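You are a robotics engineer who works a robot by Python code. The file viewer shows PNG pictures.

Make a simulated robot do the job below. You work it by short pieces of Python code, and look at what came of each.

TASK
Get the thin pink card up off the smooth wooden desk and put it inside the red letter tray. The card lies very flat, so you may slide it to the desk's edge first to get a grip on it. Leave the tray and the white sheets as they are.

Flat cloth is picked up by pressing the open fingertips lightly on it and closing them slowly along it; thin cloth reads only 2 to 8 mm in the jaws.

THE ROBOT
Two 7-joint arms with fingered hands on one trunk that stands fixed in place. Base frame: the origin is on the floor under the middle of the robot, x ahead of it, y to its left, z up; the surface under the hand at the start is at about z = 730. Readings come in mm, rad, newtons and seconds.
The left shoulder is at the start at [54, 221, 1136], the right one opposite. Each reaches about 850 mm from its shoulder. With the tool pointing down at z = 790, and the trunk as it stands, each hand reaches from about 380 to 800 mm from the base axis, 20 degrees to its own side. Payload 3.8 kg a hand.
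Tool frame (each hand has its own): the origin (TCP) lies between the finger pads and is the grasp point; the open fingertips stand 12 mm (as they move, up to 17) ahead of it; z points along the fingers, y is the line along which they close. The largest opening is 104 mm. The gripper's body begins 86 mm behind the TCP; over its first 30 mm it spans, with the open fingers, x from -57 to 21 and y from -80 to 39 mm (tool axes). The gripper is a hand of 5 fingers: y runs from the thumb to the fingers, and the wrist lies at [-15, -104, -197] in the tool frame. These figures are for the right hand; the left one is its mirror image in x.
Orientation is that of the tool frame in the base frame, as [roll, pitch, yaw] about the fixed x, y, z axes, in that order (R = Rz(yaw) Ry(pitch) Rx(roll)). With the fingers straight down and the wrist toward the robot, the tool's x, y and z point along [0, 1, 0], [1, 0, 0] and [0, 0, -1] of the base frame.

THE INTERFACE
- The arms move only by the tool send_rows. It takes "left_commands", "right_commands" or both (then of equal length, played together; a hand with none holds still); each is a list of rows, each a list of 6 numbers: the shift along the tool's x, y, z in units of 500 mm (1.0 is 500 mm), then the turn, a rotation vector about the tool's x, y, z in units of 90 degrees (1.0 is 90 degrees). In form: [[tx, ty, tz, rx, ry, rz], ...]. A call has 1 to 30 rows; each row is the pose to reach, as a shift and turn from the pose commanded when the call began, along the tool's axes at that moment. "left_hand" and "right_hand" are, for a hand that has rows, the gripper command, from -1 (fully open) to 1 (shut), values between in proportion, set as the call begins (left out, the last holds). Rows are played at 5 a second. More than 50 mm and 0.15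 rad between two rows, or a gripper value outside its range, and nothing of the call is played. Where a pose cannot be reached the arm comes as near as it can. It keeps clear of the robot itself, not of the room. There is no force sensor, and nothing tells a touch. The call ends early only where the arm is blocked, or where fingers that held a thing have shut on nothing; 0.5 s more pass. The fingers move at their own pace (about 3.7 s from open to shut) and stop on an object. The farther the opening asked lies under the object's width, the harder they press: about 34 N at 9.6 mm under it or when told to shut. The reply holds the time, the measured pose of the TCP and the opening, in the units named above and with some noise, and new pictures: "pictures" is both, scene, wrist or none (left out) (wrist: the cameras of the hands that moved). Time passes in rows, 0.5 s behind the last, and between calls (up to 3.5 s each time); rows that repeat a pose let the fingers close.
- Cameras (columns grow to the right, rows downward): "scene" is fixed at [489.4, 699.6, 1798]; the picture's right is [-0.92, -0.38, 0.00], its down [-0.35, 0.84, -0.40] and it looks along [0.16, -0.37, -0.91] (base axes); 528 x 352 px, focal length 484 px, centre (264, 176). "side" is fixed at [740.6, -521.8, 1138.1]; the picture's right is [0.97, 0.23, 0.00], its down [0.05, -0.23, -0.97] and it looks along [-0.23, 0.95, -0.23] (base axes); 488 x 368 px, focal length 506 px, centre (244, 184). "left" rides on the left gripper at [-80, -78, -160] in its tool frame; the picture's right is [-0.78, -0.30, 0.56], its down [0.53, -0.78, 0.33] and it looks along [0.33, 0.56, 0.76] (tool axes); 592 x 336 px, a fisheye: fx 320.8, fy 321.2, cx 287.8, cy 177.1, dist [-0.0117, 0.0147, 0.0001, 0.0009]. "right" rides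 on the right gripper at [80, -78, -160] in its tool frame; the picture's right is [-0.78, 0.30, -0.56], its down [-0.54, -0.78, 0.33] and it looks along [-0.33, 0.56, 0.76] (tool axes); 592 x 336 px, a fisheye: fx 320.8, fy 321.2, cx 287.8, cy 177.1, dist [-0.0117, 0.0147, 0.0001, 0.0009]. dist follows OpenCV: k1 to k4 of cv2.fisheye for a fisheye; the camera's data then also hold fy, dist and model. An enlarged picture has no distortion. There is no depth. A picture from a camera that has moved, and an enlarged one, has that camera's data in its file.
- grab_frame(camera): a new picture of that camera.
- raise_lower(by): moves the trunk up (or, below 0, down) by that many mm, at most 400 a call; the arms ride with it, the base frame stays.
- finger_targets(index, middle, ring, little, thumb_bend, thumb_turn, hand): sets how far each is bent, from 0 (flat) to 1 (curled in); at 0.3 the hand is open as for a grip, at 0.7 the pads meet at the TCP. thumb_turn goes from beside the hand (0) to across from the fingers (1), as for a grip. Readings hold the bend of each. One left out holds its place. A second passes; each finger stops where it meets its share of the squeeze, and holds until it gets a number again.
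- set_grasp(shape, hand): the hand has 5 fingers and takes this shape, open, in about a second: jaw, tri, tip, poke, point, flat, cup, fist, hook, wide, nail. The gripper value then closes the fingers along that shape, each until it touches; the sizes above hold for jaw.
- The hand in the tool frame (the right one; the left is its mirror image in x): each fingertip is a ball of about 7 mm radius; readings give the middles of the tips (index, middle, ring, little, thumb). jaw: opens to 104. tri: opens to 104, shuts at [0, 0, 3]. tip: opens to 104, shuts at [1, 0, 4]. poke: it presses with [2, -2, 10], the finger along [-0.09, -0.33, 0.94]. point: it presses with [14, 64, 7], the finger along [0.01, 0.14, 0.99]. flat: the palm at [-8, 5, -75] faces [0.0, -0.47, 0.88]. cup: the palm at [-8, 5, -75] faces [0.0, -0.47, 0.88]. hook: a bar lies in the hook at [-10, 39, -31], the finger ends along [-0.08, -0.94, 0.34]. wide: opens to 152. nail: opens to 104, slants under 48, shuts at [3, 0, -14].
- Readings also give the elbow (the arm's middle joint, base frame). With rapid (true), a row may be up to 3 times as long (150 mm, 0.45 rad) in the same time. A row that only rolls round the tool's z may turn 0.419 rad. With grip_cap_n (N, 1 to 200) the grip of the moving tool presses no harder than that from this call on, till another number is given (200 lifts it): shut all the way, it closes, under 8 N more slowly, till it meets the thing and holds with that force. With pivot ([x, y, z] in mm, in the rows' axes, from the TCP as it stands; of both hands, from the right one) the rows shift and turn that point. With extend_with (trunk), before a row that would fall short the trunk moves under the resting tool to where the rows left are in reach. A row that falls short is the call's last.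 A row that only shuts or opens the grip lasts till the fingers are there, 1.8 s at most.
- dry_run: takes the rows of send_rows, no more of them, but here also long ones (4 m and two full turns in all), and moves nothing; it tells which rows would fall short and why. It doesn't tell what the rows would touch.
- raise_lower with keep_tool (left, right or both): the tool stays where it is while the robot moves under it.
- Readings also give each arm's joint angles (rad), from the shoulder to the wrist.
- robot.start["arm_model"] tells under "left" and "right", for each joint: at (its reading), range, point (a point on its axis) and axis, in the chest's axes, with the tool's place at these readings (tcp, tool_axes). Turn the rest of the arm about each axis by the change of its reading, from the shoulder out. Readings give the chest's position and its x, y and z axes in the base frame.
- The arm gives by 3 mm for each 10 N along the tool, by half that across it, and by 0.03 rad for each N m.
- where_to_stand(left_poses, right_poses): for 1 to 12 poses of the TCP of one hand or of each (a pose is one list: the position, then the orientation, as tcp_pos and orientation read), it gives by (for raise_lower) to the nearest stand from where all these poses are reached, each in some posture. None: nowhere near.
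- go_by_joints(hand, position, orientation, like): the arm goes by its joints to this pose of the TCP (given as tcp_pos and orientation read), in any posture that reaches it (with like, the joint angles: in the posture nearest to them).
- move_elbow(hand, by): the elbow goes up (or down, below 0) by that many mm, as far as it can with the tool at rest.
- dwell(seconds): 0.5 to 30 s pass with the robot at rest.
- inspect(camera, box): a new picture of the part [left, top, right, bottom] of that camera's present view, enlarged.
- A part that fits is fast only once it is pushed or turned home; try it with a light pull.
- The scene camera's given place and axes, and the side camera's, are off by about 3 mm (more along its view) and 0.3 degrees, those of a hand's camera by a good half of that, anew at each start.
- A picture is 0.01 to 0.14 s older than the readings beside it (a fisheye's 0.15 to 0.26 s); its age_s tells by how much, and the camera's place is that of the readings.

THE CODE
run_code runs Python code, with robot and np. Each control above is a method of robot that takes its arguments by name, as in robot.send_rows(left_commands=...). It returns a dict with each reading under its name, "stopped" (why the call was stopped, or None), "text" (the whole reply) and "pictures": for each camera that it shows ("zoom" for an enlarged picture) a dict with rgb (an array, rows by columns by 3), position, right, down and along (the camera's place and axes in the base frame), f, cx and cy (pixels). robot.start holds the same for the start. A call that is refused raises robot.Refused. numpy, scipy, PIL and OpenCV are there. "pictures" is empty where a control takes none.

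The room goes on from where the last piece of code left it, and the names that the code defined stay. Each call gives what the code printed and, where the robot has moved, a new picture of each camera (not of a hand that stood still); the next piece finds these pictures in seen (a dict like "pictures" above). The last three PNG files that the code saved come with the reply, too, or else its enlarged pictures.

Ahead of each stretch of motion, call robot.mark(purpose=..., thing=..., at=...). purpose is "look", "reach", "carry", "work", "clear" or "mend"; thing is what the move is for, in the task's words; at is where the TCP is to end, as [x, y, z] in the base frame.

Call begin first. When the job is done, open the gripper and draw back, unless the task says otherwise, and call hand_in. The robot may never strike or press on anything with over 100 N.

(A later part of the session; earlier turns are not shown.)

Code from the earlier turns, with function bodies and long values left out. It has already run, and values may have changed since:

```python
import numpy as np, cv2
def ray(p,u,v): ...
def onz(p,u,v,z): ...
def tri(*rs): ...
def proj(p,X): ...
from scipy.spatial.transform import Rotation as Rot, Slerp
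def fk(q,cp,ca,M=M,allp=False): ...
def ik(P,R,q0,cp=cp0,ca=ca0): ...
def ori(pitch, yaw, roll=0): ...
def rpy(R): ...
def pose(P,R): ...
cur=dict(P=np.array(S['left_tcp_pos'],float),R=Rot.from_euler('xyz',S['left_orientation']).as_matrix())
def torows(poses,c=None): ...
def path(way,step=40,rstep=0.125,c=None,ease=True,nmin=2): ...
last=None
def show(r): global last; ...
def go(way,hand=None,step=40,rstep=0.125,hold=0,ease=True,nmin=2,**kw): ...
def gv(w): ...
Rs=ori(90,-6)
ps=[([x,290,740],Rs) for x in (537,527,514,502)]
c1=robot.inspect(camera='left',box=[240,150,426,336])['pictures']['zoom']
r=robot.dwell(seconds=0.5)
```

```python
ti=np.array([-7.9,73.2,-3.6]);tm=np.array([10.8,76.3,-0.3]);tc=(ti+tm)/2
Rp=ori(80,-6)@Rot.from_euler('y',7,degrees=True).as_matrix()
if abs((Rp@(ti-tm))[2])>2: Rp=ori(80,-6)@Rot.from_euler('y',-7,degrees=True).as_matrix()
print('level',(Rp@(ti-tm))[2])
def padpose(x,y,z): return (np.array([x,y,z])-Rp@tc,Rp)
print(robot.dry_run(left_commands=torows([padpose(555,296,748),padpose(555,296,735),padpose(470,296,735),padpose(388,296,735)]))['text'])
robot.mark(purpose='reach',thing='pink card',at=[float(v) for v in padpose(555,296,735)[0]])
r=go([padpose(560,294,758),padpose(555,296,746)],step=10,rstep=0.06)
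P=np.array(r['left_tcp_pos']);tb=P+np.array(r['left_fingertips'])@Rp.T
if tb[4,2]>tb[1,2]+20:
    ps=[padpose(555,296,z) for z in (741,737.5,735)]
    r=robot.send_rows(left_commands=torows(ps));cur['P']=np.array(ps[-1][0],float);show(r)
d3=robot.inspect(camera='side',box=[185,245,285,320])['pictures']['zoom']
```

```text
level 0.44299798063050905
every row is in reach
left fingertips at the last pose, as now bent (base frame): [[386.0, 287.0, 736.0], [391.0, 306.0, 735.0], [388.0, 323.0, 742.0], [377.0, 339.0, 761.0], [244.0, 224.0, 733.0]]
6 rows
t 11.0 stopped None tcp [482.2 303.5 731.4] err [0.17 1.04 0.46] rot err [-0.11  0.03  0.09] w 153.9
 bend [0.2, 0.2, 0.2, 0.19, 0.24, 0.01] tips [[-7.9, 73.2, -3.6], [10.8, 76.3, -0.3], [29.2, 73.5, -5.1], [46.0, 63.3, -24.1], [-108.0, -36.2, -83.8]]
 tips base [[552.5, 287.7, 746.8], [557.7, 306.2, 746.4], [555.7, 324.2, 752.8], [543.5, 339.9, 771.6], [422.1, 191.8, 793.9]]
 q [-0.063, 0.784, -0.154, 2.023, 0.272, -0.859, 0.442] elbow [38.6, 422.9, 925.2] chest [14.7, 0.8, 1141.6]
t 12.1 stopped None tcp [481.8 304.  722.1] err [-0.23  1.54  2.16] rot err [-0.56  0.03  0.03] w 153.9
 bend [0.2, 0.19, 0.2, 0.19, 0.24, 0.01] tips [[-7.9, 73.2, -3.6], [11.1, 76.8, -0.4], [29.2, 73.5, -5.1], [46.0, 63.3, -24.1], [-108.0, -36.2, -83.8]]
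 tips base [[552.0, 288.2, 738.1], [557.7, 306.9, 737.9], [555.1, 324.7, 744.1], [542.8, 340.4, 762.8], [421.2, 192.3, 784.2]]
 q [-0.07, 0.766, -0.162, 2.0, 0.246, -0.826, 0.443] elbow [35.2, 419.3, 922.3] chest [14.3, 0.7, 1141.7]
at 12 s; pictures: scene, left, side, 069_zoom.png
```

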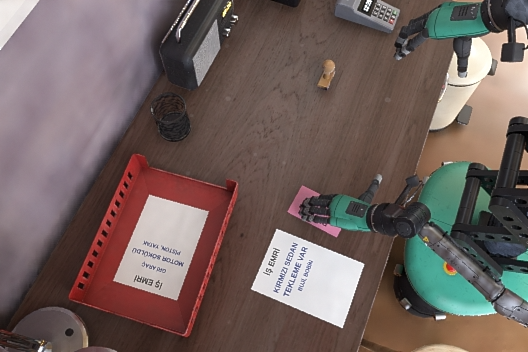

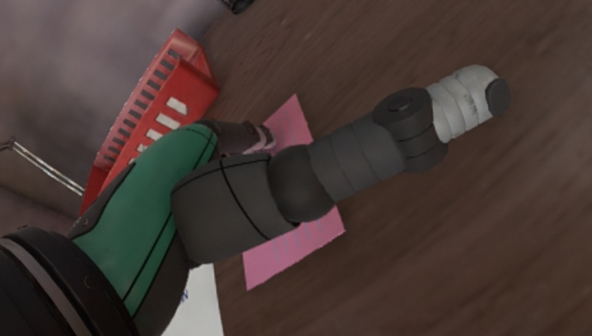

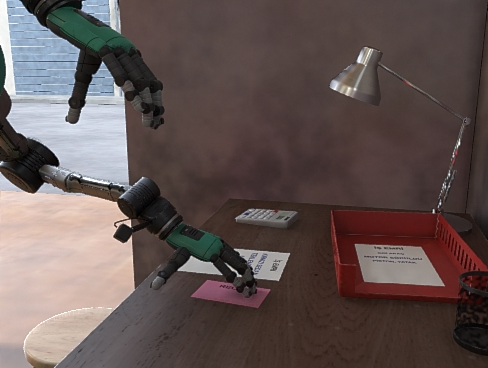

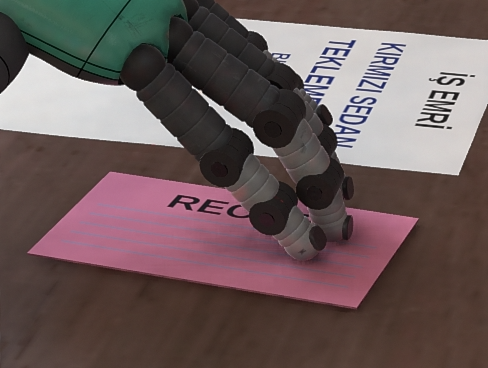

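```python
def cardpts(p,z=731):
    hsv=cv2.cvtColor(np.ascontiguousarray(p['rgb']).astype(np.uint8),cv2.COLOR_RGB2HSV)
    m=((hsv[...,0]>155)&(hsv[...,0]<175)&(hsv[...,1]>70)&(hsv[...,1]<170)&(hsv[...,2]>130)).astype(np.uint8)
    m=cv2.morphologyEx(m,cv2.MORPH_OPEN,np.ones((3,3),np.uint8))
    vs,us=np.nonzero(m-cv2.erode(m,np.ones((3,3),np.uint8)))
    X=np.array([onz(p,u,v,z) for u,v in zip(us,vs)])
    X=X[(X[:,0]<640)&(X[:,0]>200)&(abs(X[:,1]-300)<120)]
    rc=cv2.minAreaRect(X[:,:2].astype(np.float32))
    return rc,cv2.boxPoints(rc)
print(cardpts(seen['left']));print(cardpts(seen['side'])[0])
robot.mark(purpose='work',thing='pink card',at=[float(v) for v in padpose(390,296,735)[0]])
ps=[padpose(x,296,734.5) for x in (550,540,526,515)]
r=robot.send_rows(left_commands=torows(ps),pictures='both');cur['P']=np.array(ps[-1][0],float);show(r)
print(cardpts(robot.grab_frame(camera='left')['pictures']['left']))
```

```text
(((525.8659057617188, 301.283203125), (76.63822937011719, 128.43075561523438), 84.41405487060547), array([[458.23, 269.4 ],
       [586.05, 256.9 ],
       [593.51, 333.17],
       [465.69, 345.67]], dtype=float32))
((517.8605346679688, 298.742919921875), (73.34052276611328, 124.6624755859375), 84.4447021484375)
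t 13.5 stopped None tcp [444.3 302.4 723.9] err [ 2.27 -0.06  4.46] rot err [-1.07  0.21  0.01] w 153.6
 bend [0.2, 0.2, 0.2, 0.19, 0.23, 0.02] tips [[-7.9, 73.2, -3.6], [11.5, 76.2, 2.0], [29.2, 73.5, -5.1], [46.0, 63.3, -24.1], [-108.0, -36.2, -83.8]]
 tips base [[514.3, 286.5, 740.5], [520.0, 306.0, 738.0], [517.4, 323.0, 746.6], [505.0, 338.7, 765.2], [383.1, 190.6, 785.2]]
 q [-0.251, 0.78, -0.075, 2.115, 0.194, -0.796, 0.485] elbow [-4.2, 425.2, 935.7] chest [13.3, -2.0, 1143.9]
(((489.447998046875, 299.3043212890625), (77.44869232177734, 129.64520263671875), 86.53582000732422), array([[422.4 , 264.57],
       [551.81, 256.73],
       [556.49, 334.04],
       [427.08, 341.87]], dtype=float32))
at 13 s; pictures: scene, left, side
```

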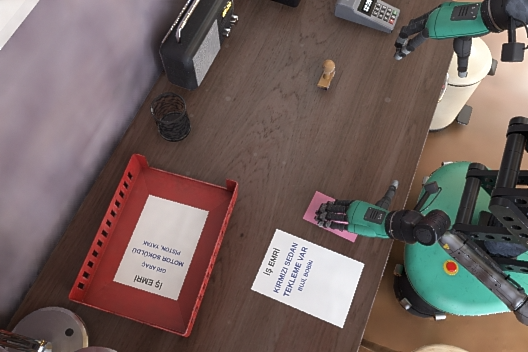

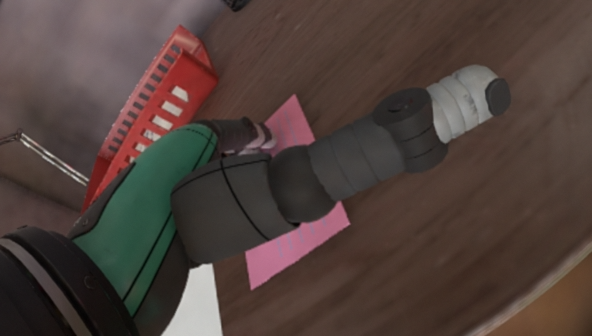

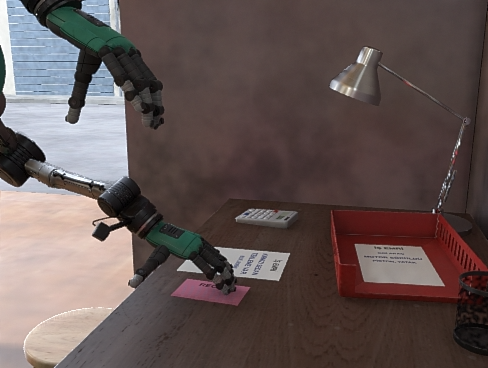

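```python
ps=[padpose(x,296,735) for x in (508,494,478,462,446,430,417,410)]
r=robot.send_rows(left_commands=torows(ps));cur['P']=np.array(ps[-1][0],float);show(r)
pl_=robot.grab_frame(camera='left')['pictures']['left']
print(cardpts(pl_))
f2=robot.inspect(camera='side',box=[95,245,195,320])['pictures']['zoom'];print(cardpts(f2))
f1=robot.inspect(camera='left',box=[230,90,476,336])['pictures']['zoom']
```

```text
t 15.6 stopped None tcp [339.1 301.4 722.2] err [ 2.07 -1.06  2.26] rot err [-0.86  0.07  0.15] w 155.8
 bend [0.15, 0.2, 0.2, 0.19, 0.23, 0.02] tips [[-7.3, 79.0, -8.3], [13.7, 75.7, 0.8], [29.2, 73.5, -5.1], [46.0, 63.3, -24.1], [-108.0, -36.2, -83.8]]
 tips base [[414.0, 284.9, 744.3], [414.3, 306.9, 737.3], [412.3, 321.9, 744.5], [400.0, 337.6, 763.2], [277.9, 189.9, 783.9]]
 q [-0.757, 0.709, 0.161, 2.358, 0.049, -0.661, 0.536] elbow [-100.1, 411.7, 979.3] chest [13.5, -2.2, 1143.7]
(((388.4757385253906, 302.0389099121094), (77.11166381835938, 129.13299560546875), 87.1788101196289), array([[322.09, 266.71],
       [451.07, 260.35],
       [454.86, 337.37],
       [325.89, 343.73]], dtype=float32))
(((381.8688049316406, 302.3799743652344), (76.65614318847656, 127.38871765136719), 87.11662292480469), array([[316.33, 267.3 ],
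       [443.55, 260.9 ],
       [447.41, 337.46],
       [320.18, 343.86]], dtype=float32))
at 16 s; pictures: scene, left, side, 076_zoom.png, 077_zoom.png
```

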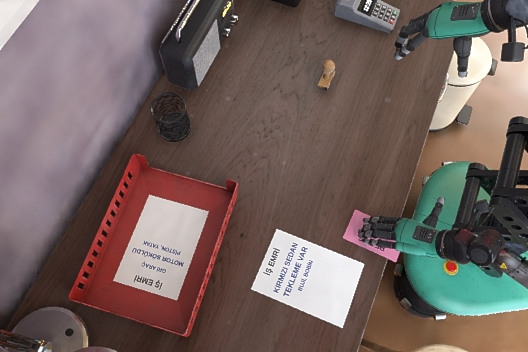

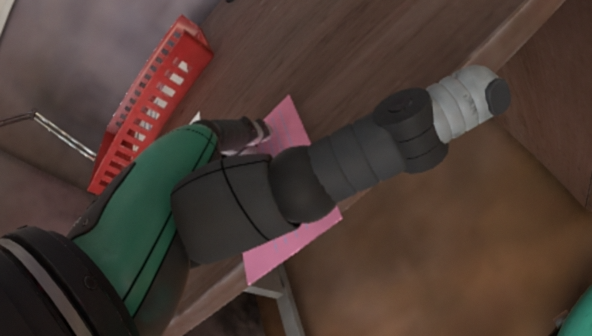

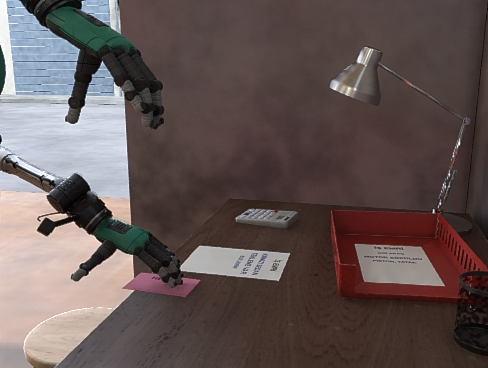

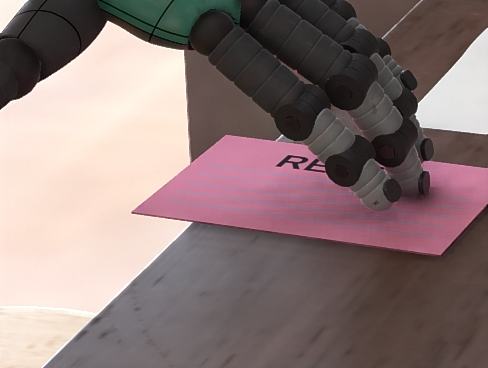

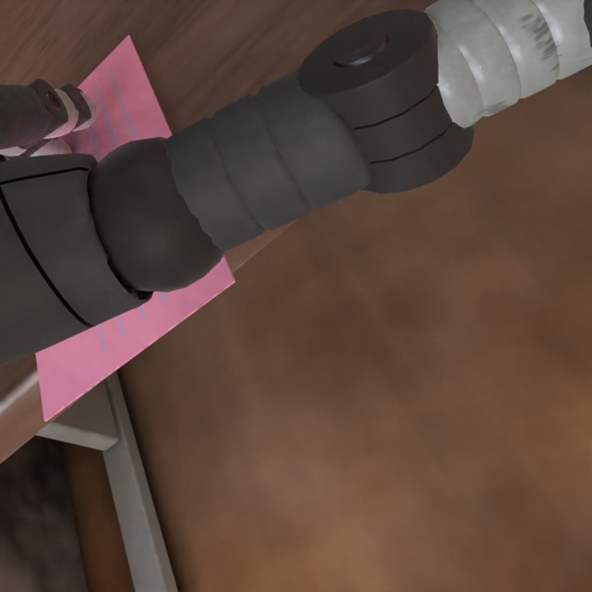

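```python
print('side edge',onz(f2,191,223,730),onz(f2,42,367,730),onz(f2,279,138,730),'D',onz(f2,132,212,731),'C',onz(f2,226,135,731))
print('left: edge top',onz(f1,0,403,730),onz(f1,36,372,730),'D',onz(f1,235,281,731),'C',onz(f1,45,421,731),'A',onz(f1,130,35,731))
for uv in [(0,463),(290,225)]:
    o,d=ray(f1,*uv);print('lower edge',o+d*(343-o[0])/d[0])
print(tri(ray(f1,235,281),ray(f2,132,212)),tri(ray(f1,45,421),ray(f2,226,135)),tri(ray(f1,130,35),ray(f2,441,254)))
g=robot.inspect(camera='scene',box=[330,195,450,275])['pictures']['zoom']
g1=robot.inspect(camera='left',box=[440,0,592,152])['pictures']['zoom']
```

```text
side edge [342.15 265.88 730.  ] [342.08 152.99 730.  ] [342.22 347.38 730.  ] D [317.13 267.48 731.  ] C [320.91 342.98 731.  ]
left: edge top [345.38 363.08 730.  ] [345.11 343.73 730.  ] D [321.77 266.39 731.  ] C [326.3  342.39 731.  ] A [448.72 259.27 731.  ]
lower edge [343.   392.31 708.47]
lower edge [343.   252.34 707.71]
(array([319.25, 264.79, 733.17]), [0.8, 0.8]) (array([323.4 , 338.66, 733.75]), [0.7, 0.7]) (array([444.84, 258.4 , 732.91]), [0.2, 0.2])
at 16 s; pictures: 079_zoom.png, 080_zoom.png
```

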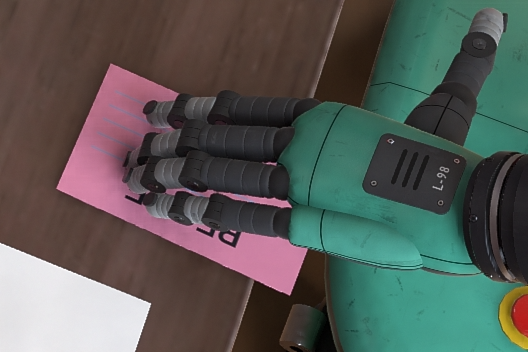

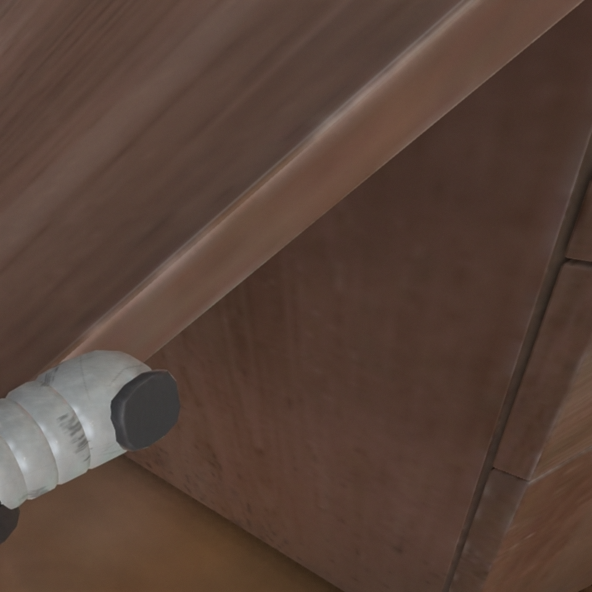

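```python
ps=[padpose(x,296,z) for x,z in ((403,735),(393,735),(387,735),(388,739),(388,749),(386,764))]
Rg=ori(12,-3)
w2=[([285,303,760],ori(58,-4)),([262,305,742],ori(28,-3)),([268,306,733],Rg),([320,304,730],Rg)]
print(robot.dry_run(left_commands=torows(ps+w2))['text'])
r=robot.send_rows(left_commands=torows(ps));cur['P']=np.array(ps[-1][0],float);show(r)
f2=robot.inspect(camera='side',box=[95,245,195,320])['pictures']['zoom'];print(cardpts(f2))
print(cardpts(robot.grab_frame(camera='left')['pictures']['left']))
```

```text
every row is in reach
left fingertips at the last pose, as now bent (base frame): [[329.0, 295.0, 807.0], [339.0, 321.0, 803.0], [332.0, 333.0, 803.0], [313.0, 350.0, 798.0], [225.0, 201.0, 713.0]]
t 17.4 stopped None tcp [313.2 303.2 748.7] err [ 0.17  0.74 -0.24] rot err [0.   0.08 0.1 ] w 153.6
 bend [0.2, 0.2, 0.2, 0.19, 0.23, 0.02] tips [[-8.2, 73.3, -4.1], [12.3, 75.5, 1.1], [29.2, 73.5, -5.1], [46.0, 63.3, -24.1], [-108.0, -36.2, -83.8]]
 tips base [[383.5, 287.0, 764.4], [388.4, 307.6, 762.2], [386.7, 323.9, 770.0], [374.6, 339.6, 788.8], [253.2, 191.4, 811.2]]
 q [-0.92, 0.695, 0.284, 2.482, 0.084, -0.674, 0.527] elbow [-124.3, 413.9, 1005.4] chest [13.8, -1.8, 1143.7]
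(((361.9010925292969, 298.443115234375), (127.0709457397461, 76.57936096191406), 0.5045900344848633), array([[298.03, 336.17],
       [298.71, 259.6 ],
       [425.77, 260.71],
       [425.1 , 337.29]], dtype=float32))
(((374.70538330078125, 308.67254638671875), (136.70596313476562, 81.33599090576172), 0.5715980529785156), array([[305.95, 348.66],
       [306.76, 267.32],
       [443.46, 268.69],
       [442.65, 350.02]], dtype=float32))
at 17 s; pictures: scene, left, side, 083_zoom.png
```

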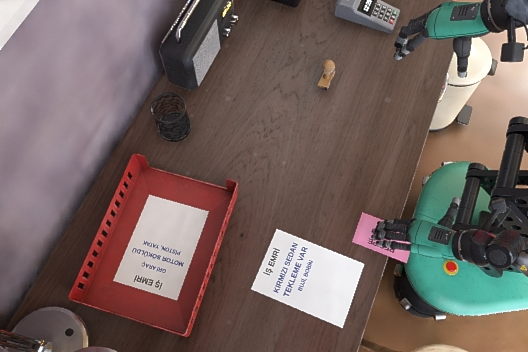

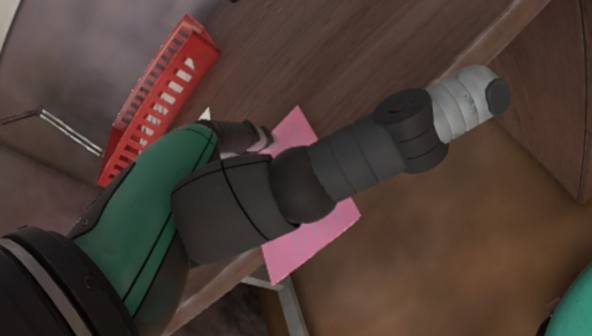

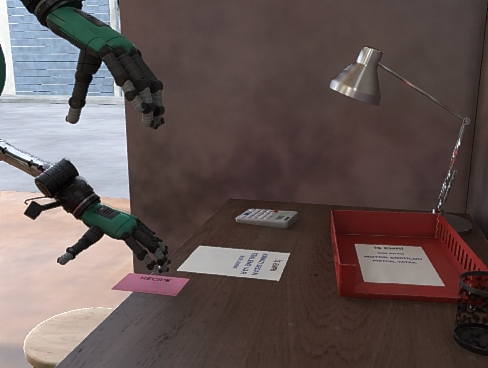

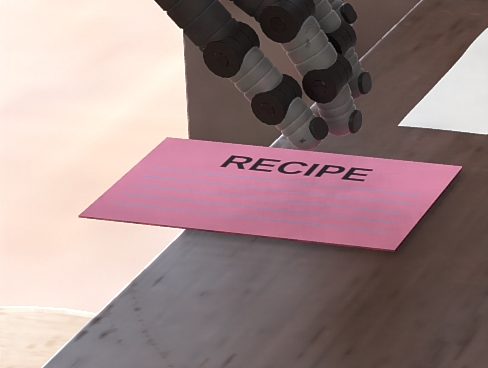

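```python
Rg=ori(12,0)
robot.mark(purpose='reach',thing='pink card',at=[321,298,730])
r=go([([285,301,758],ori(58,-3)),([268,299,744],ori(30,0)),([274,298,732],Rg)],hand=gv(50),step=20,rstep=0.12)
h2=robot.inspect(camera='side',box=[40,225,200,345])['pictures']['zoom']
```

```text
11 rows
t 20.1 stopped None tcp [274.4 297.9 733.3] err [ 0.4 -0.1  1.3] rot err [0.04 0.27 0.12] w 49.4
 bend [0.51, 0.51, 0.51, 0.5, 0.51, 1.0] tips [[-5.6, 31.6, 3.7], [11.2, 32.6, 4.1], [27.1, 32.5, 0.1], [42.8, 34.8, -12.1], [0.5, -32.7, 3.3]]
 tips base [[284.6, 292.3, 763.4], [285.2, 309.1, 764.4], [281.2, 324.9, 765.1], [269.6, 340.6, 770.0], [270.8, 298.5, 700.6]]
 q [-0.7, 0.122, 0.15, 1.604, 0.08, 1.239, 0.15] elbow [-143.7, 260.4, 925.7] chest [14.4, 0.1, 1142.0]
at 20 s; pictures: scene, left, side, 087_zoom.png
```

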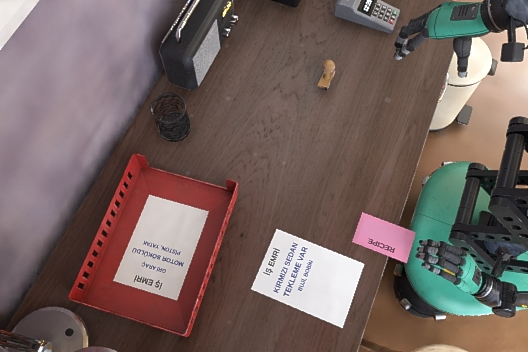

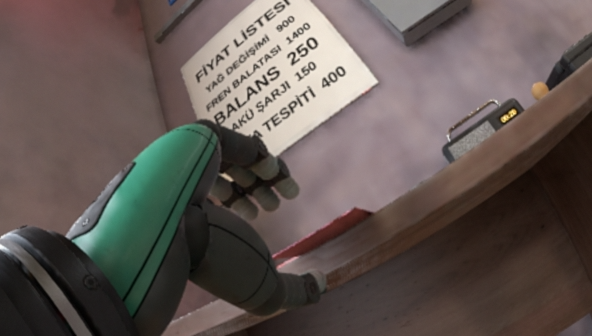

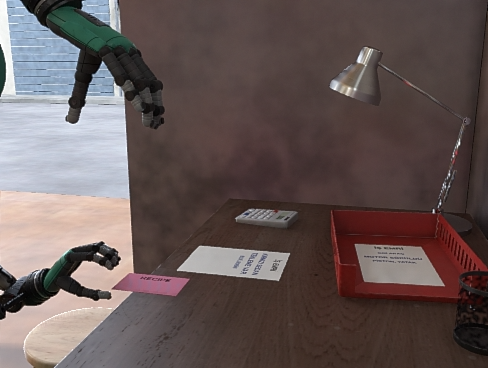

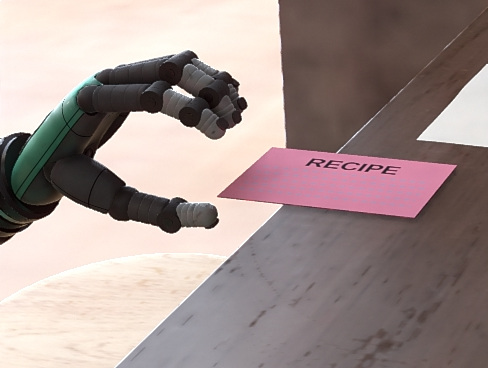

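```python
ps=[([x,298,732],Rg) for x in (284,300,315,322)]
r=robot.send_rows(left_commands=torows(ps),left_hand=gv(26));cur['P']=np.array(ps[-1][0],float);show(r)
h1=robot.inspect(camera='side',box=[90,240,200,322])['pictures']['zoom']
rc=cardpts(h1)[0];print(rc)
if abs(rc[0][0]-362)<4 and abs(r['left_tcp_pos'][2]-732)<2.5:
    r=robot.send_rows(left_commands=[[0]*6],left_hand=1.0,grip_cap_n=10);show(r)
    h2=robot.inspect(camera='side',box=[90,240,200,322])['pictures']['zoom']
    h3=robot.inspect(camera='left',box=[220,140,380,300])['pictures']['zoom']
```

```text
t 21.4 stopped None tcp [323.7 299.1 732.4] err [1.7 1.1 0.4] rot err [ 0.04 -0.03  0.07] w 26.6
 bend [0.61, 0.6, 0.6, 0.59, 0.59, 1.0] tips [[-5.8, 19.1, 3.8], [10.3, 20.2, 3.3], [27.6, 20.1, 0.1], [42.8, 22.2, -11.9], [-0.2, -19.6, 1.5]]
 tips base [[331.4, 293.3, 750.3], [331.2, 309.4, 751.5], [328.0, 326.7, 752.1], [316.7, 341.9, 756.6], [321.1, 298.9, 712.9]]
 q [-0.602, 0.23, 0.059, 1.593, 0.209, 1.155, 0.056] elbow [-119.6, 290.2, 909.9] chest [14.4, 0.1, 1141.6]
((371.9285888671875, 298.65350341796875), (106.80658721923828, 76.55918884277344), 0.38145336508750916)
at 21 s; pictures: scene, left, side, 090_zoom.png
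```

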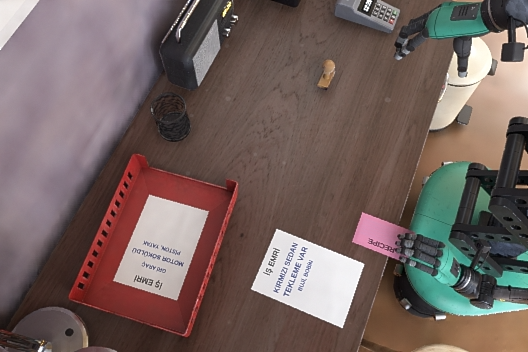

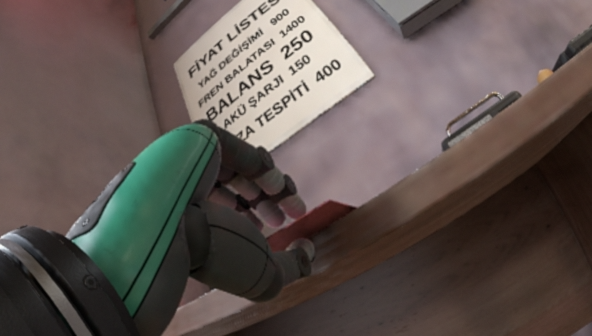

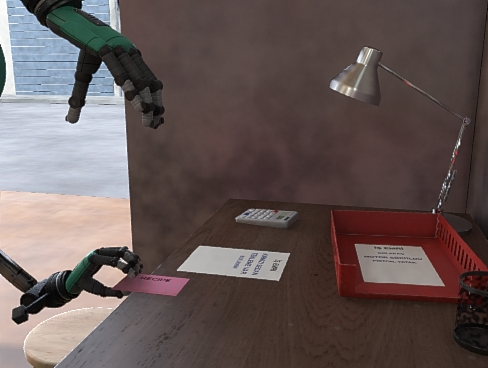

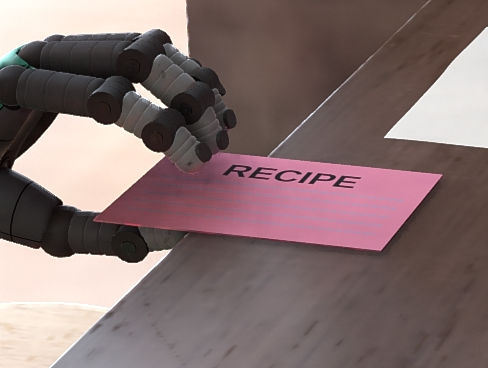

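```python
r=robot.send_rows(left_commands=[[0]*6],left_hand=1.0,grip_cap_n=10);show(r)
h2=robot.inspect(camera='side',box=[90,240,200,322])['pictures']['zoom']
h3=robot.inspect(camera='left',box=[220,140,380,300])['pictures']['zoom']
```

```text
t 23.0 stopped None tcp [323.6 299.2 732.7] err [1.6 1.2 0.7] rot err [-0.13  0.09  0.1 ] w 0.2
 bend [0.7, 0.71, 0.71, 0.72, 0.68, 1.0] tips [[-6.3, 5.0, 3.5], [11.5, 5.0, 3.5], [28.1, 2.7, 0.9], [43.2, 1.8, -12.9], [0.4, -8.7, 2.8]]
 tips base [[328.1, 292.9, 736.9], [328.0, 310.7, 736.9], [325.0, 327.3, 735.2], [311.3, 342.4, 737.2], [324.5, 299.6, 723.6]]
 q [-0.602, 0.229, 0.061, 1.593, 0.208, 1.157, 0.056] elbow [-119.6, 290.2, 909.9] chest [14.3, 0.0, 1141.6]
at 23 s; pictures: scene, left, side, 093_zoom.png, 094_zoom.png
```

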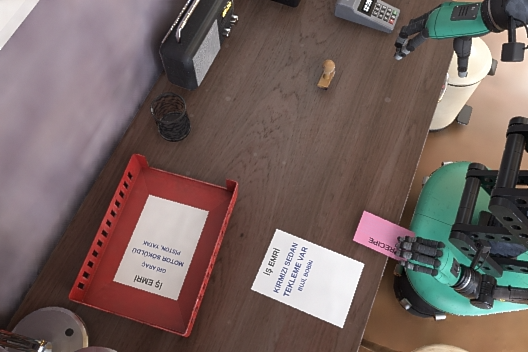

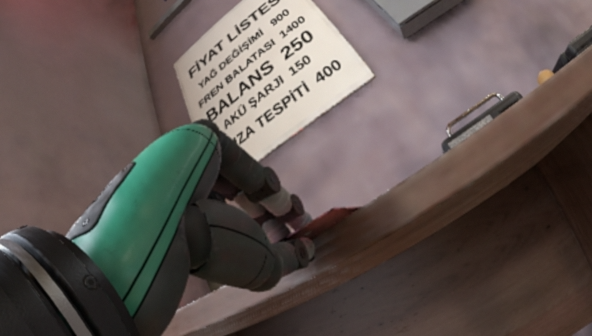

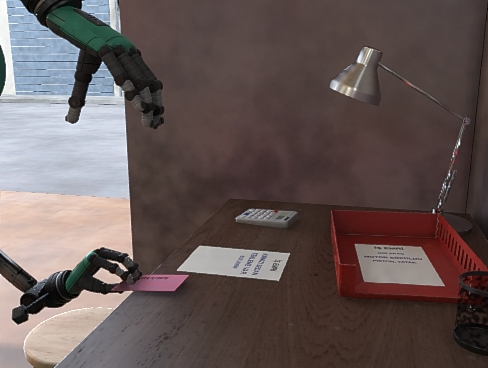

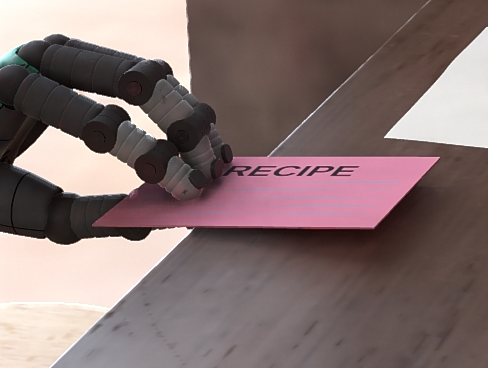

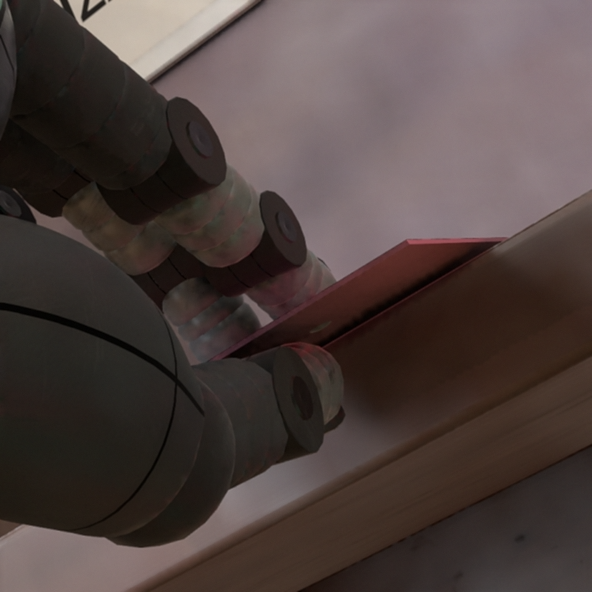

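```python
robot.mark(purpose='carry',thing='pink card',at=[815,445,786])
ps=[([322,298,739],Rg),([322,298,753],ori(13,0)),([325,298,776],ori(17,0)),([335,300,802],ori(23,0)),([356,305,826],ori(29,1)),([385,312,843],ori(34,2)),([412,320,853],ori(37,3)),([426,324,857],ori(38,4))]
r=robot.send_rows(left_commands=torows(ps));cur['P']=np.array(ps[-1][0],float);cur['R']=ps[-1][1];show(r)
k1=robot.inspect(camera='side',box=[130,165,270,270])['pictures']['zoom']
k2=robot.inspect(camera='scene',box=[270,160,420,260])['pictures']['zoom']
k3=robot.inspect(camera='left',box=[220,140,400,320])['pictures']['zoom']
print(robot.dry_run(left_commands=torows([([620,385,880],ori(44,12)),([800,440,860],ori(47,18)),([815,445,786],ori(47,18))]))['text'])
```

```text
t 25.1 stopped None tcp [427.2 323.1 856.9] err [ 1.2 -0.9 -0.1] rot err [ 0.17  0.03 -0.09] w 0.1
 bend [0.69, 0.71, 0.71, 0.72, 0.69, 1.0] tips [[-6.4, 4.7, 5.2], [11.2, 4.2, 2.8], [26.8, 1.0, -0.1], [42.6, 0.1, -13.8], [-1.4, -8.1, 2.7]]
 tips base [[434.6, 317.2, 857.4], [431.2, 334.6, 858.5], [425.8, 349.9, 857.7], [413.4, 364.8, 865.5], [424.4, 321.5, 848.9]]
 q [-0.606, 0.208, 0.304, 2.328, 0.351, -0.061, 0.007] elbow [-121.5, 291.7, 909.8] chest [14.4, 0.0, 1141.6]
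left hand would fall short: row 3 (row 3: the arm is stretched; short by 37.0 mm and 0.0 rad; the last pose is in reach with the trunk moved by -100.0 mm; with extend_with the robot looks for a place from which the rows are in reach)
left fingertips at the last pose, as now bent (base frame): [[824.0, 442.0, 787.0], [817.0, 457.0, 787.0], [808.0, 471.0, 787.0], [794.0, 484.0, 797.0], [812.0, 443.0, 779.0]]
at 25 s; pictures: scene, left, side, 097_zoom.png, 098_zoom.png, 099_zoom.png
```

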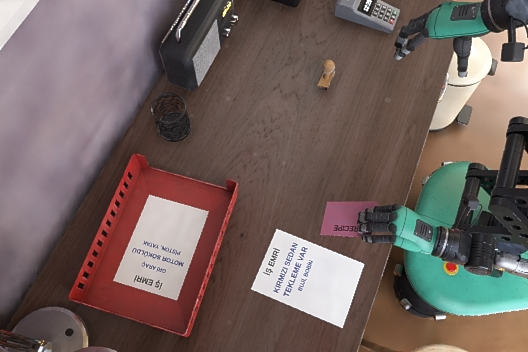

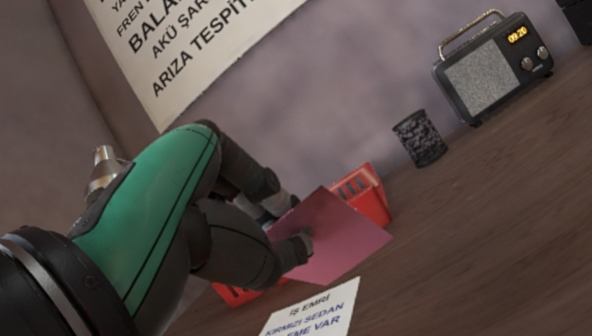

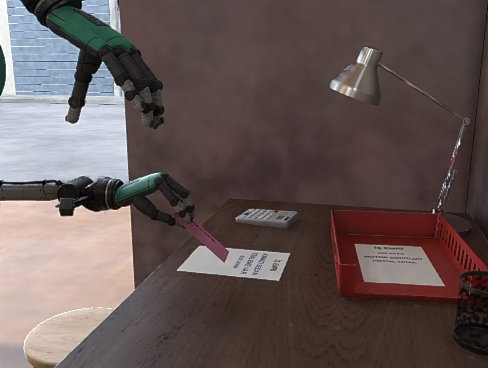

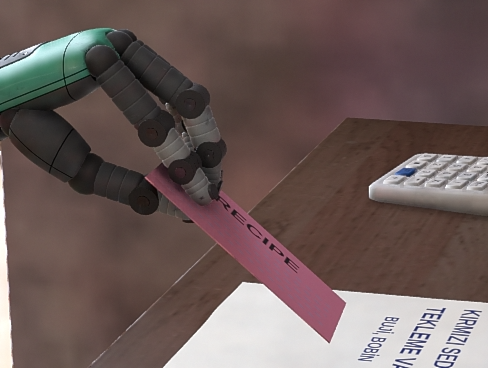

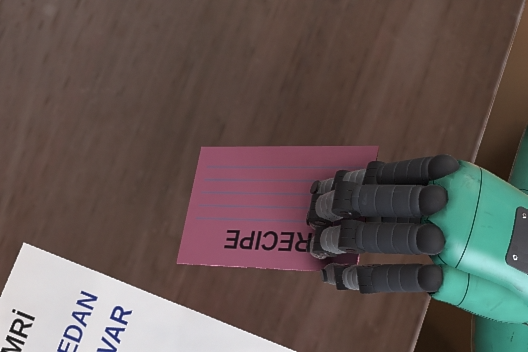

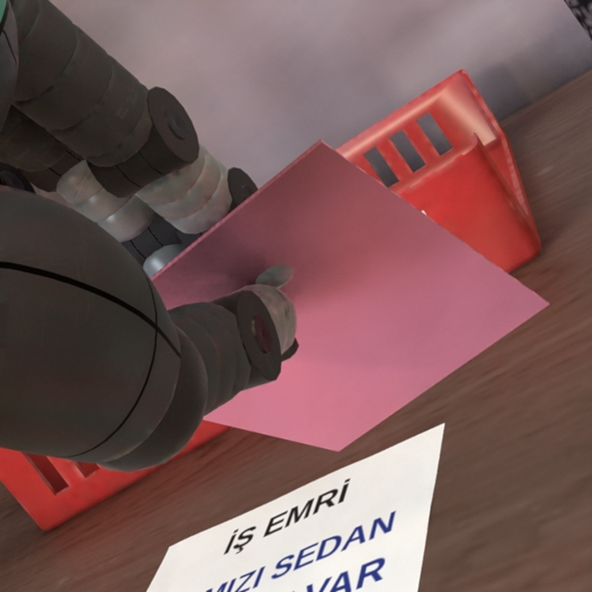

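```python
A=tri(ray(k1,331,343),ray(k2,201,146),ray(k3,549,303));B=tri(ray(k1,346,303),ray(k2,177,263),ray(k3,339,452));D=tri(ray(k1,144,177),ray(k2,378,146),ray(k3,321,141))
Pm=np.array(last['left_tcp_pos']);Rm=Rot.from_euler('xyz',last['left_orientation']).as_matrix()
for n,X in zip('ABD',(A,B,D)): print(n,X,Rm.T@(X[0]-Pm))
CT=np.array([Rm.T@(X-Pm) for X in (A[0],B[0],B[0]+D[0]-A[0],D[0])]);print(CT)
for pit,yaw in ((40,14),(44,14),(44,5)):
    print(pit,yaw,(np.array([815,445,815])+CT@ori(pit,yaw).T))
print(robot.dry_run(left_commands=torows([([620,385,920],ori(42,10)),([805,445,960],ori(42,12))]))['text'])
```

```text
A (array([508.58, 292.21, 793.04]), [3.4, 1.6, 3.5]) [-36.53  -1.42 101.57]
B (array([496.59, 366.51, 785.36]), [2.9, 1.9, 3.3]) [ 38.43 -11.53 101.03]
D (array([411.83, 285.94, 875.97]), [2.7, 1.0, 2.7]) [-35.99   3.86 -25.89]
[[-36.53  -1.42 101.57]
 [ 38.43 -11.53 101.03]
 [ 38.97  -6.25 -26.44]
 [-35.99   3.86 -25.89]]
40 14 [[898.45 428.15 748.62]
 [873.6  499.22 741.23]
 [782.02 476.94 827.21]
 [806.87 405.88 834.6 ]]
44 14 [[893.77 426.99 743.42]
 [868.44 497.93 736.53]
 [782.91 477.16 828.87]
 [808.24 406.22 835.76]]
44 5 [[889.99 414.89 743.42]
 [876.07 488.92 736.53]
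 [788.33 481.79 828.87]
 [802.25 407.75 835.76]]
every row is in reach
left fingertips at the last pose, as now bent (base frame): [[813.0, 441.0, 961.0], [808.0, 457.0, 962.0], [800.0, 472.0, 961.0], [787.0, 486.0, 970.0], [802.0, 444.0, 953.0]]
at 25 s; pictures: scene, side
```

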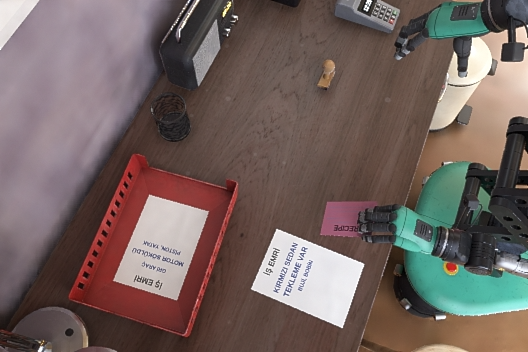

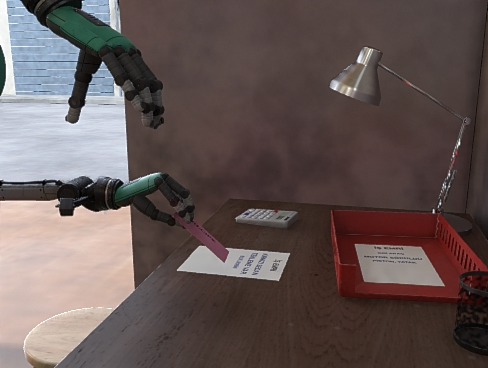

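```python
R0=ori(42,15,7)
print(np.array([812,440,808])+CT@R0.T)
print(robot.dry_run(left_commands=torows([([600,375,900],ori(41,10,4)),([800,437,895],R0)]))['text'])
robot.mark(purpose='carry',thing='pink card',at=[812,440,808])
r=go([([600,375,900],ori(41,10,4)),([800,437,895],R0)],step=38)
if not r['stopped']:
    r=robot.raise_lower(by=-150,keep_tool='left');show(r);print(r['text'])
m1=robot.inspect(camera='side',box=[290,150,488,300])['pictures']['zoom']
m2=robot.inspect(camera='scene',box=[60,160,300,320])['pictures']['zoom']
m3=robot.inspect(camera='left',box=[220,140,400,320])['pictures']['zoom']
```

```text
[[890.46 423.66 735.68]
 [869.91 496.46 735.38]
 [781.87 472.76 824.61]
 [802.42 399.96 824.91]]
every row is in reach
left fingertips at the last pose, as now bent (base frame): [[808.0, 433.0, 896.0], [803.0, 449.0, 898.0], [796.0, 464.0, 899.0], [784.0, 477.0, 909.0], [797.0, 436.0, 888.0]]
11 rows
t 27.8 stopped None tcp [799.5 437.3 894.9] err [-0.5  0.3 -0.1] rot err [-0.1  -0.1   0.11] w 0.1
 bend [0.69, 0.71, 0.71, 0.72, 0.69, 1.0] tips [[-6.4, 4.7, 5.2], [10.8, 3.6, 4.2], [27.2, 2.8, -0.1], [42.6, 0.1, -13.8], [-0.8, -7.7, 2.8]]
 tips base [[807.5, 432.3, 894.3], [803.0, 448.9, 895.7], [796.5, 464.1, 899.5], [782.2, 476.4, 908.1], [796.5, 436.7, 887.3]]
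 q [0.937, 0.422, -0.145, 0.815, 0.391, -0.126, -0.084] elbow [262.6, 340.5, 967.1] chest [14.7, 0.1, 1141.6]
t 30.8 stopped the arm was blocked; the commanded pose is now the measured one tcp [797.9 437.9 895.8] err [-2.1  0.9  0.8] rot err [-0.1  -0.1   0.11] w 0.1
 bend [0.69, 0.71, 0.71, 0.72, 0.69, 1.0] tips [[-6.4, 4.7, 5.2], [10.0, 4.0, 4.3], [28.3, 0.6, 0.6], [42.6, 0.1, -13.8], [-0.8, -7.7, 2.8]]
 tips base [[805.9, 432.9, 895.2], [801.9, 448.7, 896.8], [793.8, 465.8, 898.4], [780.6, 477.0, 909.0], [794.9, 437.3, 888.2]]
 q [1.096, 0.496, 0.056, 1.454, 0.325, -0.714, -0.021] elbow [306.0, 359.5, 785.2] chest [81.7, 0.4, 974.5]
time: 30.8
left_tcp_pos: [797.9, 437.9, 895.8]
left_orientation: [2.306, -0.091, 1.748]
left_gripper_width: 0.1
left_shape: jaw
left_bend: [0.69, 0.71, 0.71, 0.72, 0.69, 1.0]
left_fingertips: [[-6.4, 4.7, 5.2], [10.0, 4.0, 4.3], [28.3, 0.6, 0.6], [42.6, 0.1, -13.8], [-0.8, -7.7, 2.8]]
left_joint angles: [1.096, 0.496, 0.056, 1.454, 0.325, -0.714, -0.021]
left_elbow: [306.0, 359.5, 785.2]
right_tcp_pos: [423.2, 77.1, 921.1]
right_orientation: [-3.141, 0.001, 1.57]
right_gripper_width: 103.7
right_shape: jaw
right_bend: [0.3, 0.3, 0.3, 0.3, 0.3, 0.97]
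right_fingertips: [[5.6, 58.3, 3.0], [-11.1, 58.8, 3.9], [-27.9, 59.1, 0.1], [-42.2, 56.9, -19.0], [-1.0, -59.2, 1.5]]
right_joint angles: [2.131, 0.157, -1.199, 2.014, 1.232, -2.012, 1.691]
right_elbow: [403.2, -241.0, 1021.0]
trunk travel left (down, up): [-67.0, 389.0]
chest position: [81.7, 0.4, 974.5]
chest axes: [[0.9239, 0.0, -0.3826], [0.0, 1.0, 0.0001], [0.3826, -0.0001, 0.9239]]
stopped: the arm was blocked; the commanded pose is now the measured one
at 31 s; pictures: scene, right, left, side, 107_zoom.png, 108_zoom.png, 109_zoom.png
```

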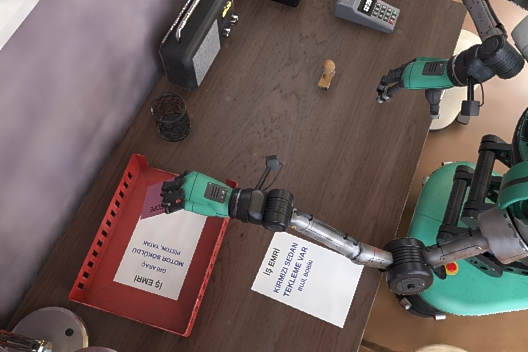

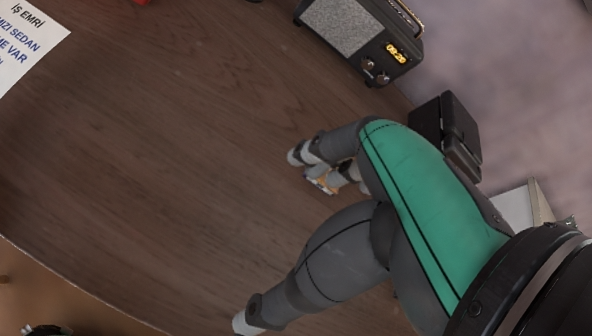

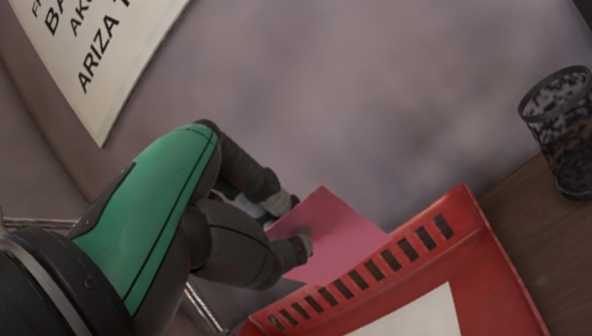

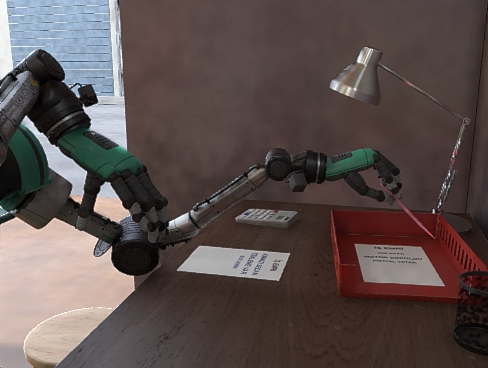

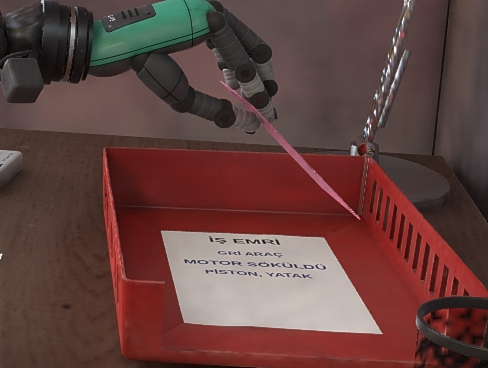

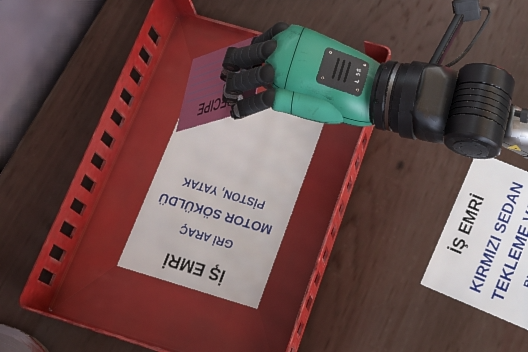

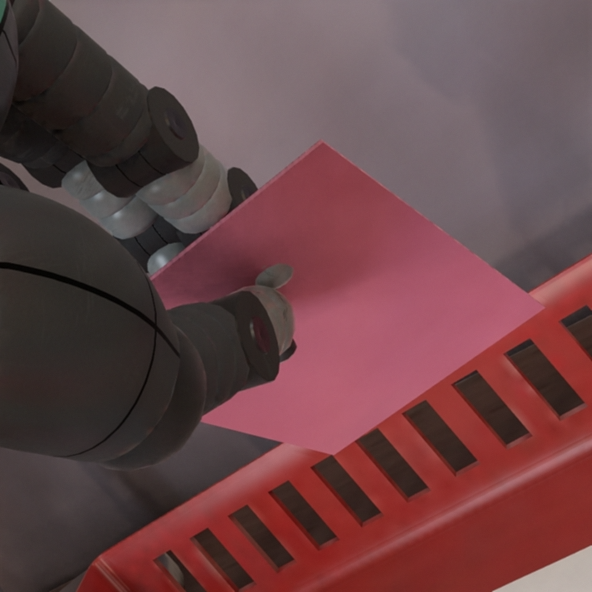

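```python
cur['P']=np.array(last['left_tcp_pos'],float);cur['R']=Rot.from_euler('xyz',last['left_orientation']).as_matrix()
print(fk(last['left_joint angles'],np.array(last['chest position']),np.array(last['chest axes']),allp=True))
n1=robot.inspect(camera='side',box=[100,205,220,295])['pictures']['zoom']
n2=robot.inspect(camera='scene',box=[300,210,480,330])['pictures']['zoom']
for y in (320,360,400): print(proj(n1,(342,y,730)))
print(proj(n1,(306,359.5,785)))
```

```text
(array([799.64, 438.54, 897.08]), array([[-0.18,  0.67,  0.72],
       [ 0.98,  0.05,  0.19],
       [ 0.09,  0.74, -0.67]]), [array([118.46, 152.3 , 959.51]), array([118.42, 221.3 , 959.61]), array([168.33, 263.  , 900.85]), array([306.68, 361.79, 783.47]), array([405.3 , 386.56, 822.74]), array([584.91, 409.82, 952.99]), array([638.75, 419.99, 948.06])])
[188.45 300.27]
[222.11 267.7 ]
[253.37 237.45]
[149.15 157.35]
at 31 s; pictures: 111_zoom.png, 112_zoom.png
```

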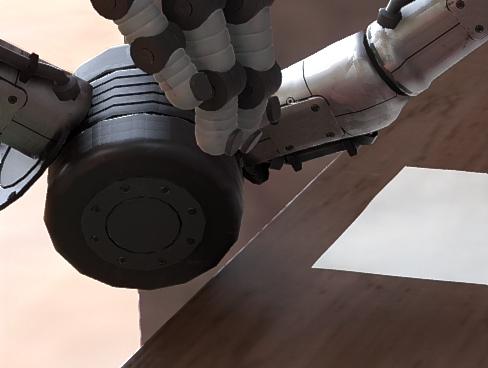

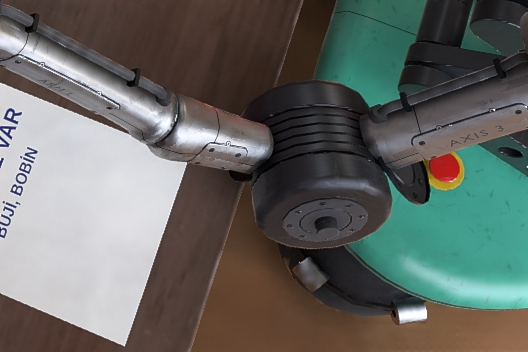

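```python
robot.mark(purpose='mend',thing='pink card',at=[798,438,896])
r=robot.raise_lower(by=70,keep_tool='left');show(r);print(r['chest axes'],r['trunk travel left (down, up)'])
cp=np.array(r['chest position']);ca=np.array(r['chest axes']);q=np.array(r['left_joint angles'])
R1=ori(62,15,3)
for P,R in (([812,440,808],R0),([797,436,778],R1),([790,434,900],R1)):
    q,e=ik(np.array(P,float),R,q,cp,ca);print(q,e,fk(q,cp,ca,allp=True)[2][3:6])
print(robot.dry_run(left_commands=torows([([812,440,808],R0),([797,436,778],R1),([790,434,900],R1)]))['text'])
m1=robot.inspect(camera='side',box=[340,160,460,250])['pictures']['zoom']
m2=robot.inspect(camera='scene',box=[110,160,230,240])['pictures']['zoom']
m3=robot.inspect(camera='left',box=[220,140,400,320])['pictures']['zoom']
```

```text
t 32.7 stopped None tcp [799.7 439.2 894.7] err [ 1.8  1.3 -1.1] rot err [0.02 0.24 0.01] w 0.1
 bend [0.68, 0.71, 0.71, 0.72, 0.69, 1.0] tips [[-6.4, 4.7, 5.2], [10.2, 4.6, 4.4], [28.3, 0.6, 0.6], [42.6, 0.1, -13.8], [0.7, -8.7, 3.6]]
 tips base [[807.7, 434.2, 894.1], [804.1, 450.3, 896.1], [795.5, 467.1, 897.4], [782.3, 478.2, 908.0], [796.3, 440.1, 885.9]]
 q [0.951, 0.438, 0.019, 1.225, 0.314, -0.461, -0.063] elbow [275.4, 344.5, 855.3] chest [47.0, -0.4, 1055.4]
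[[0.964, 0.0, -0.266], [0.0, 1.0, -0.0002], [0.266, 0.0001, 0.964]] [-137.0, 319.0]
[ 0.95  0.43 -0.06  0.98  0.36 -0.2  -0.09] 0.0011382890134752513 [array([276.04, 339.41, 856.16]), array([379.47, 369.87, 840.11]), array([597.38, 411.12, 864.3 ])]
[ 1.04  0.41 -0.06  0.95  0.28 -0.61  0.03] 0.0007294095041897908 [array([294.08, 335.49, 873.63]), array([398.37, 365.88, 864.5 ]), array([613.91, 408.14, 903.57])]
[ 1.15  0.46 -0.05  1.14  0.29 -0.91  0.05] 0.0005396811777091747 [array([307.48, 347.83, 901.46]), array([410.53, 374.96, 924.42]), array([ 606.92,  406.14, 1025.57])]
every row is in reach
left fingertips at the last pose, as now bent (base frame): [[799.0, 430.0, 899.0], [795.0, 445.0, 900.0], [786.0, 462.0, 902.0], [777.0, 475.0, 914.0], [785.0, 433.0, 894.0]]
at 33 s; pictures: scene, right, side, 115_zoom.png, 116_zoom.png, 117_zoom.png
```

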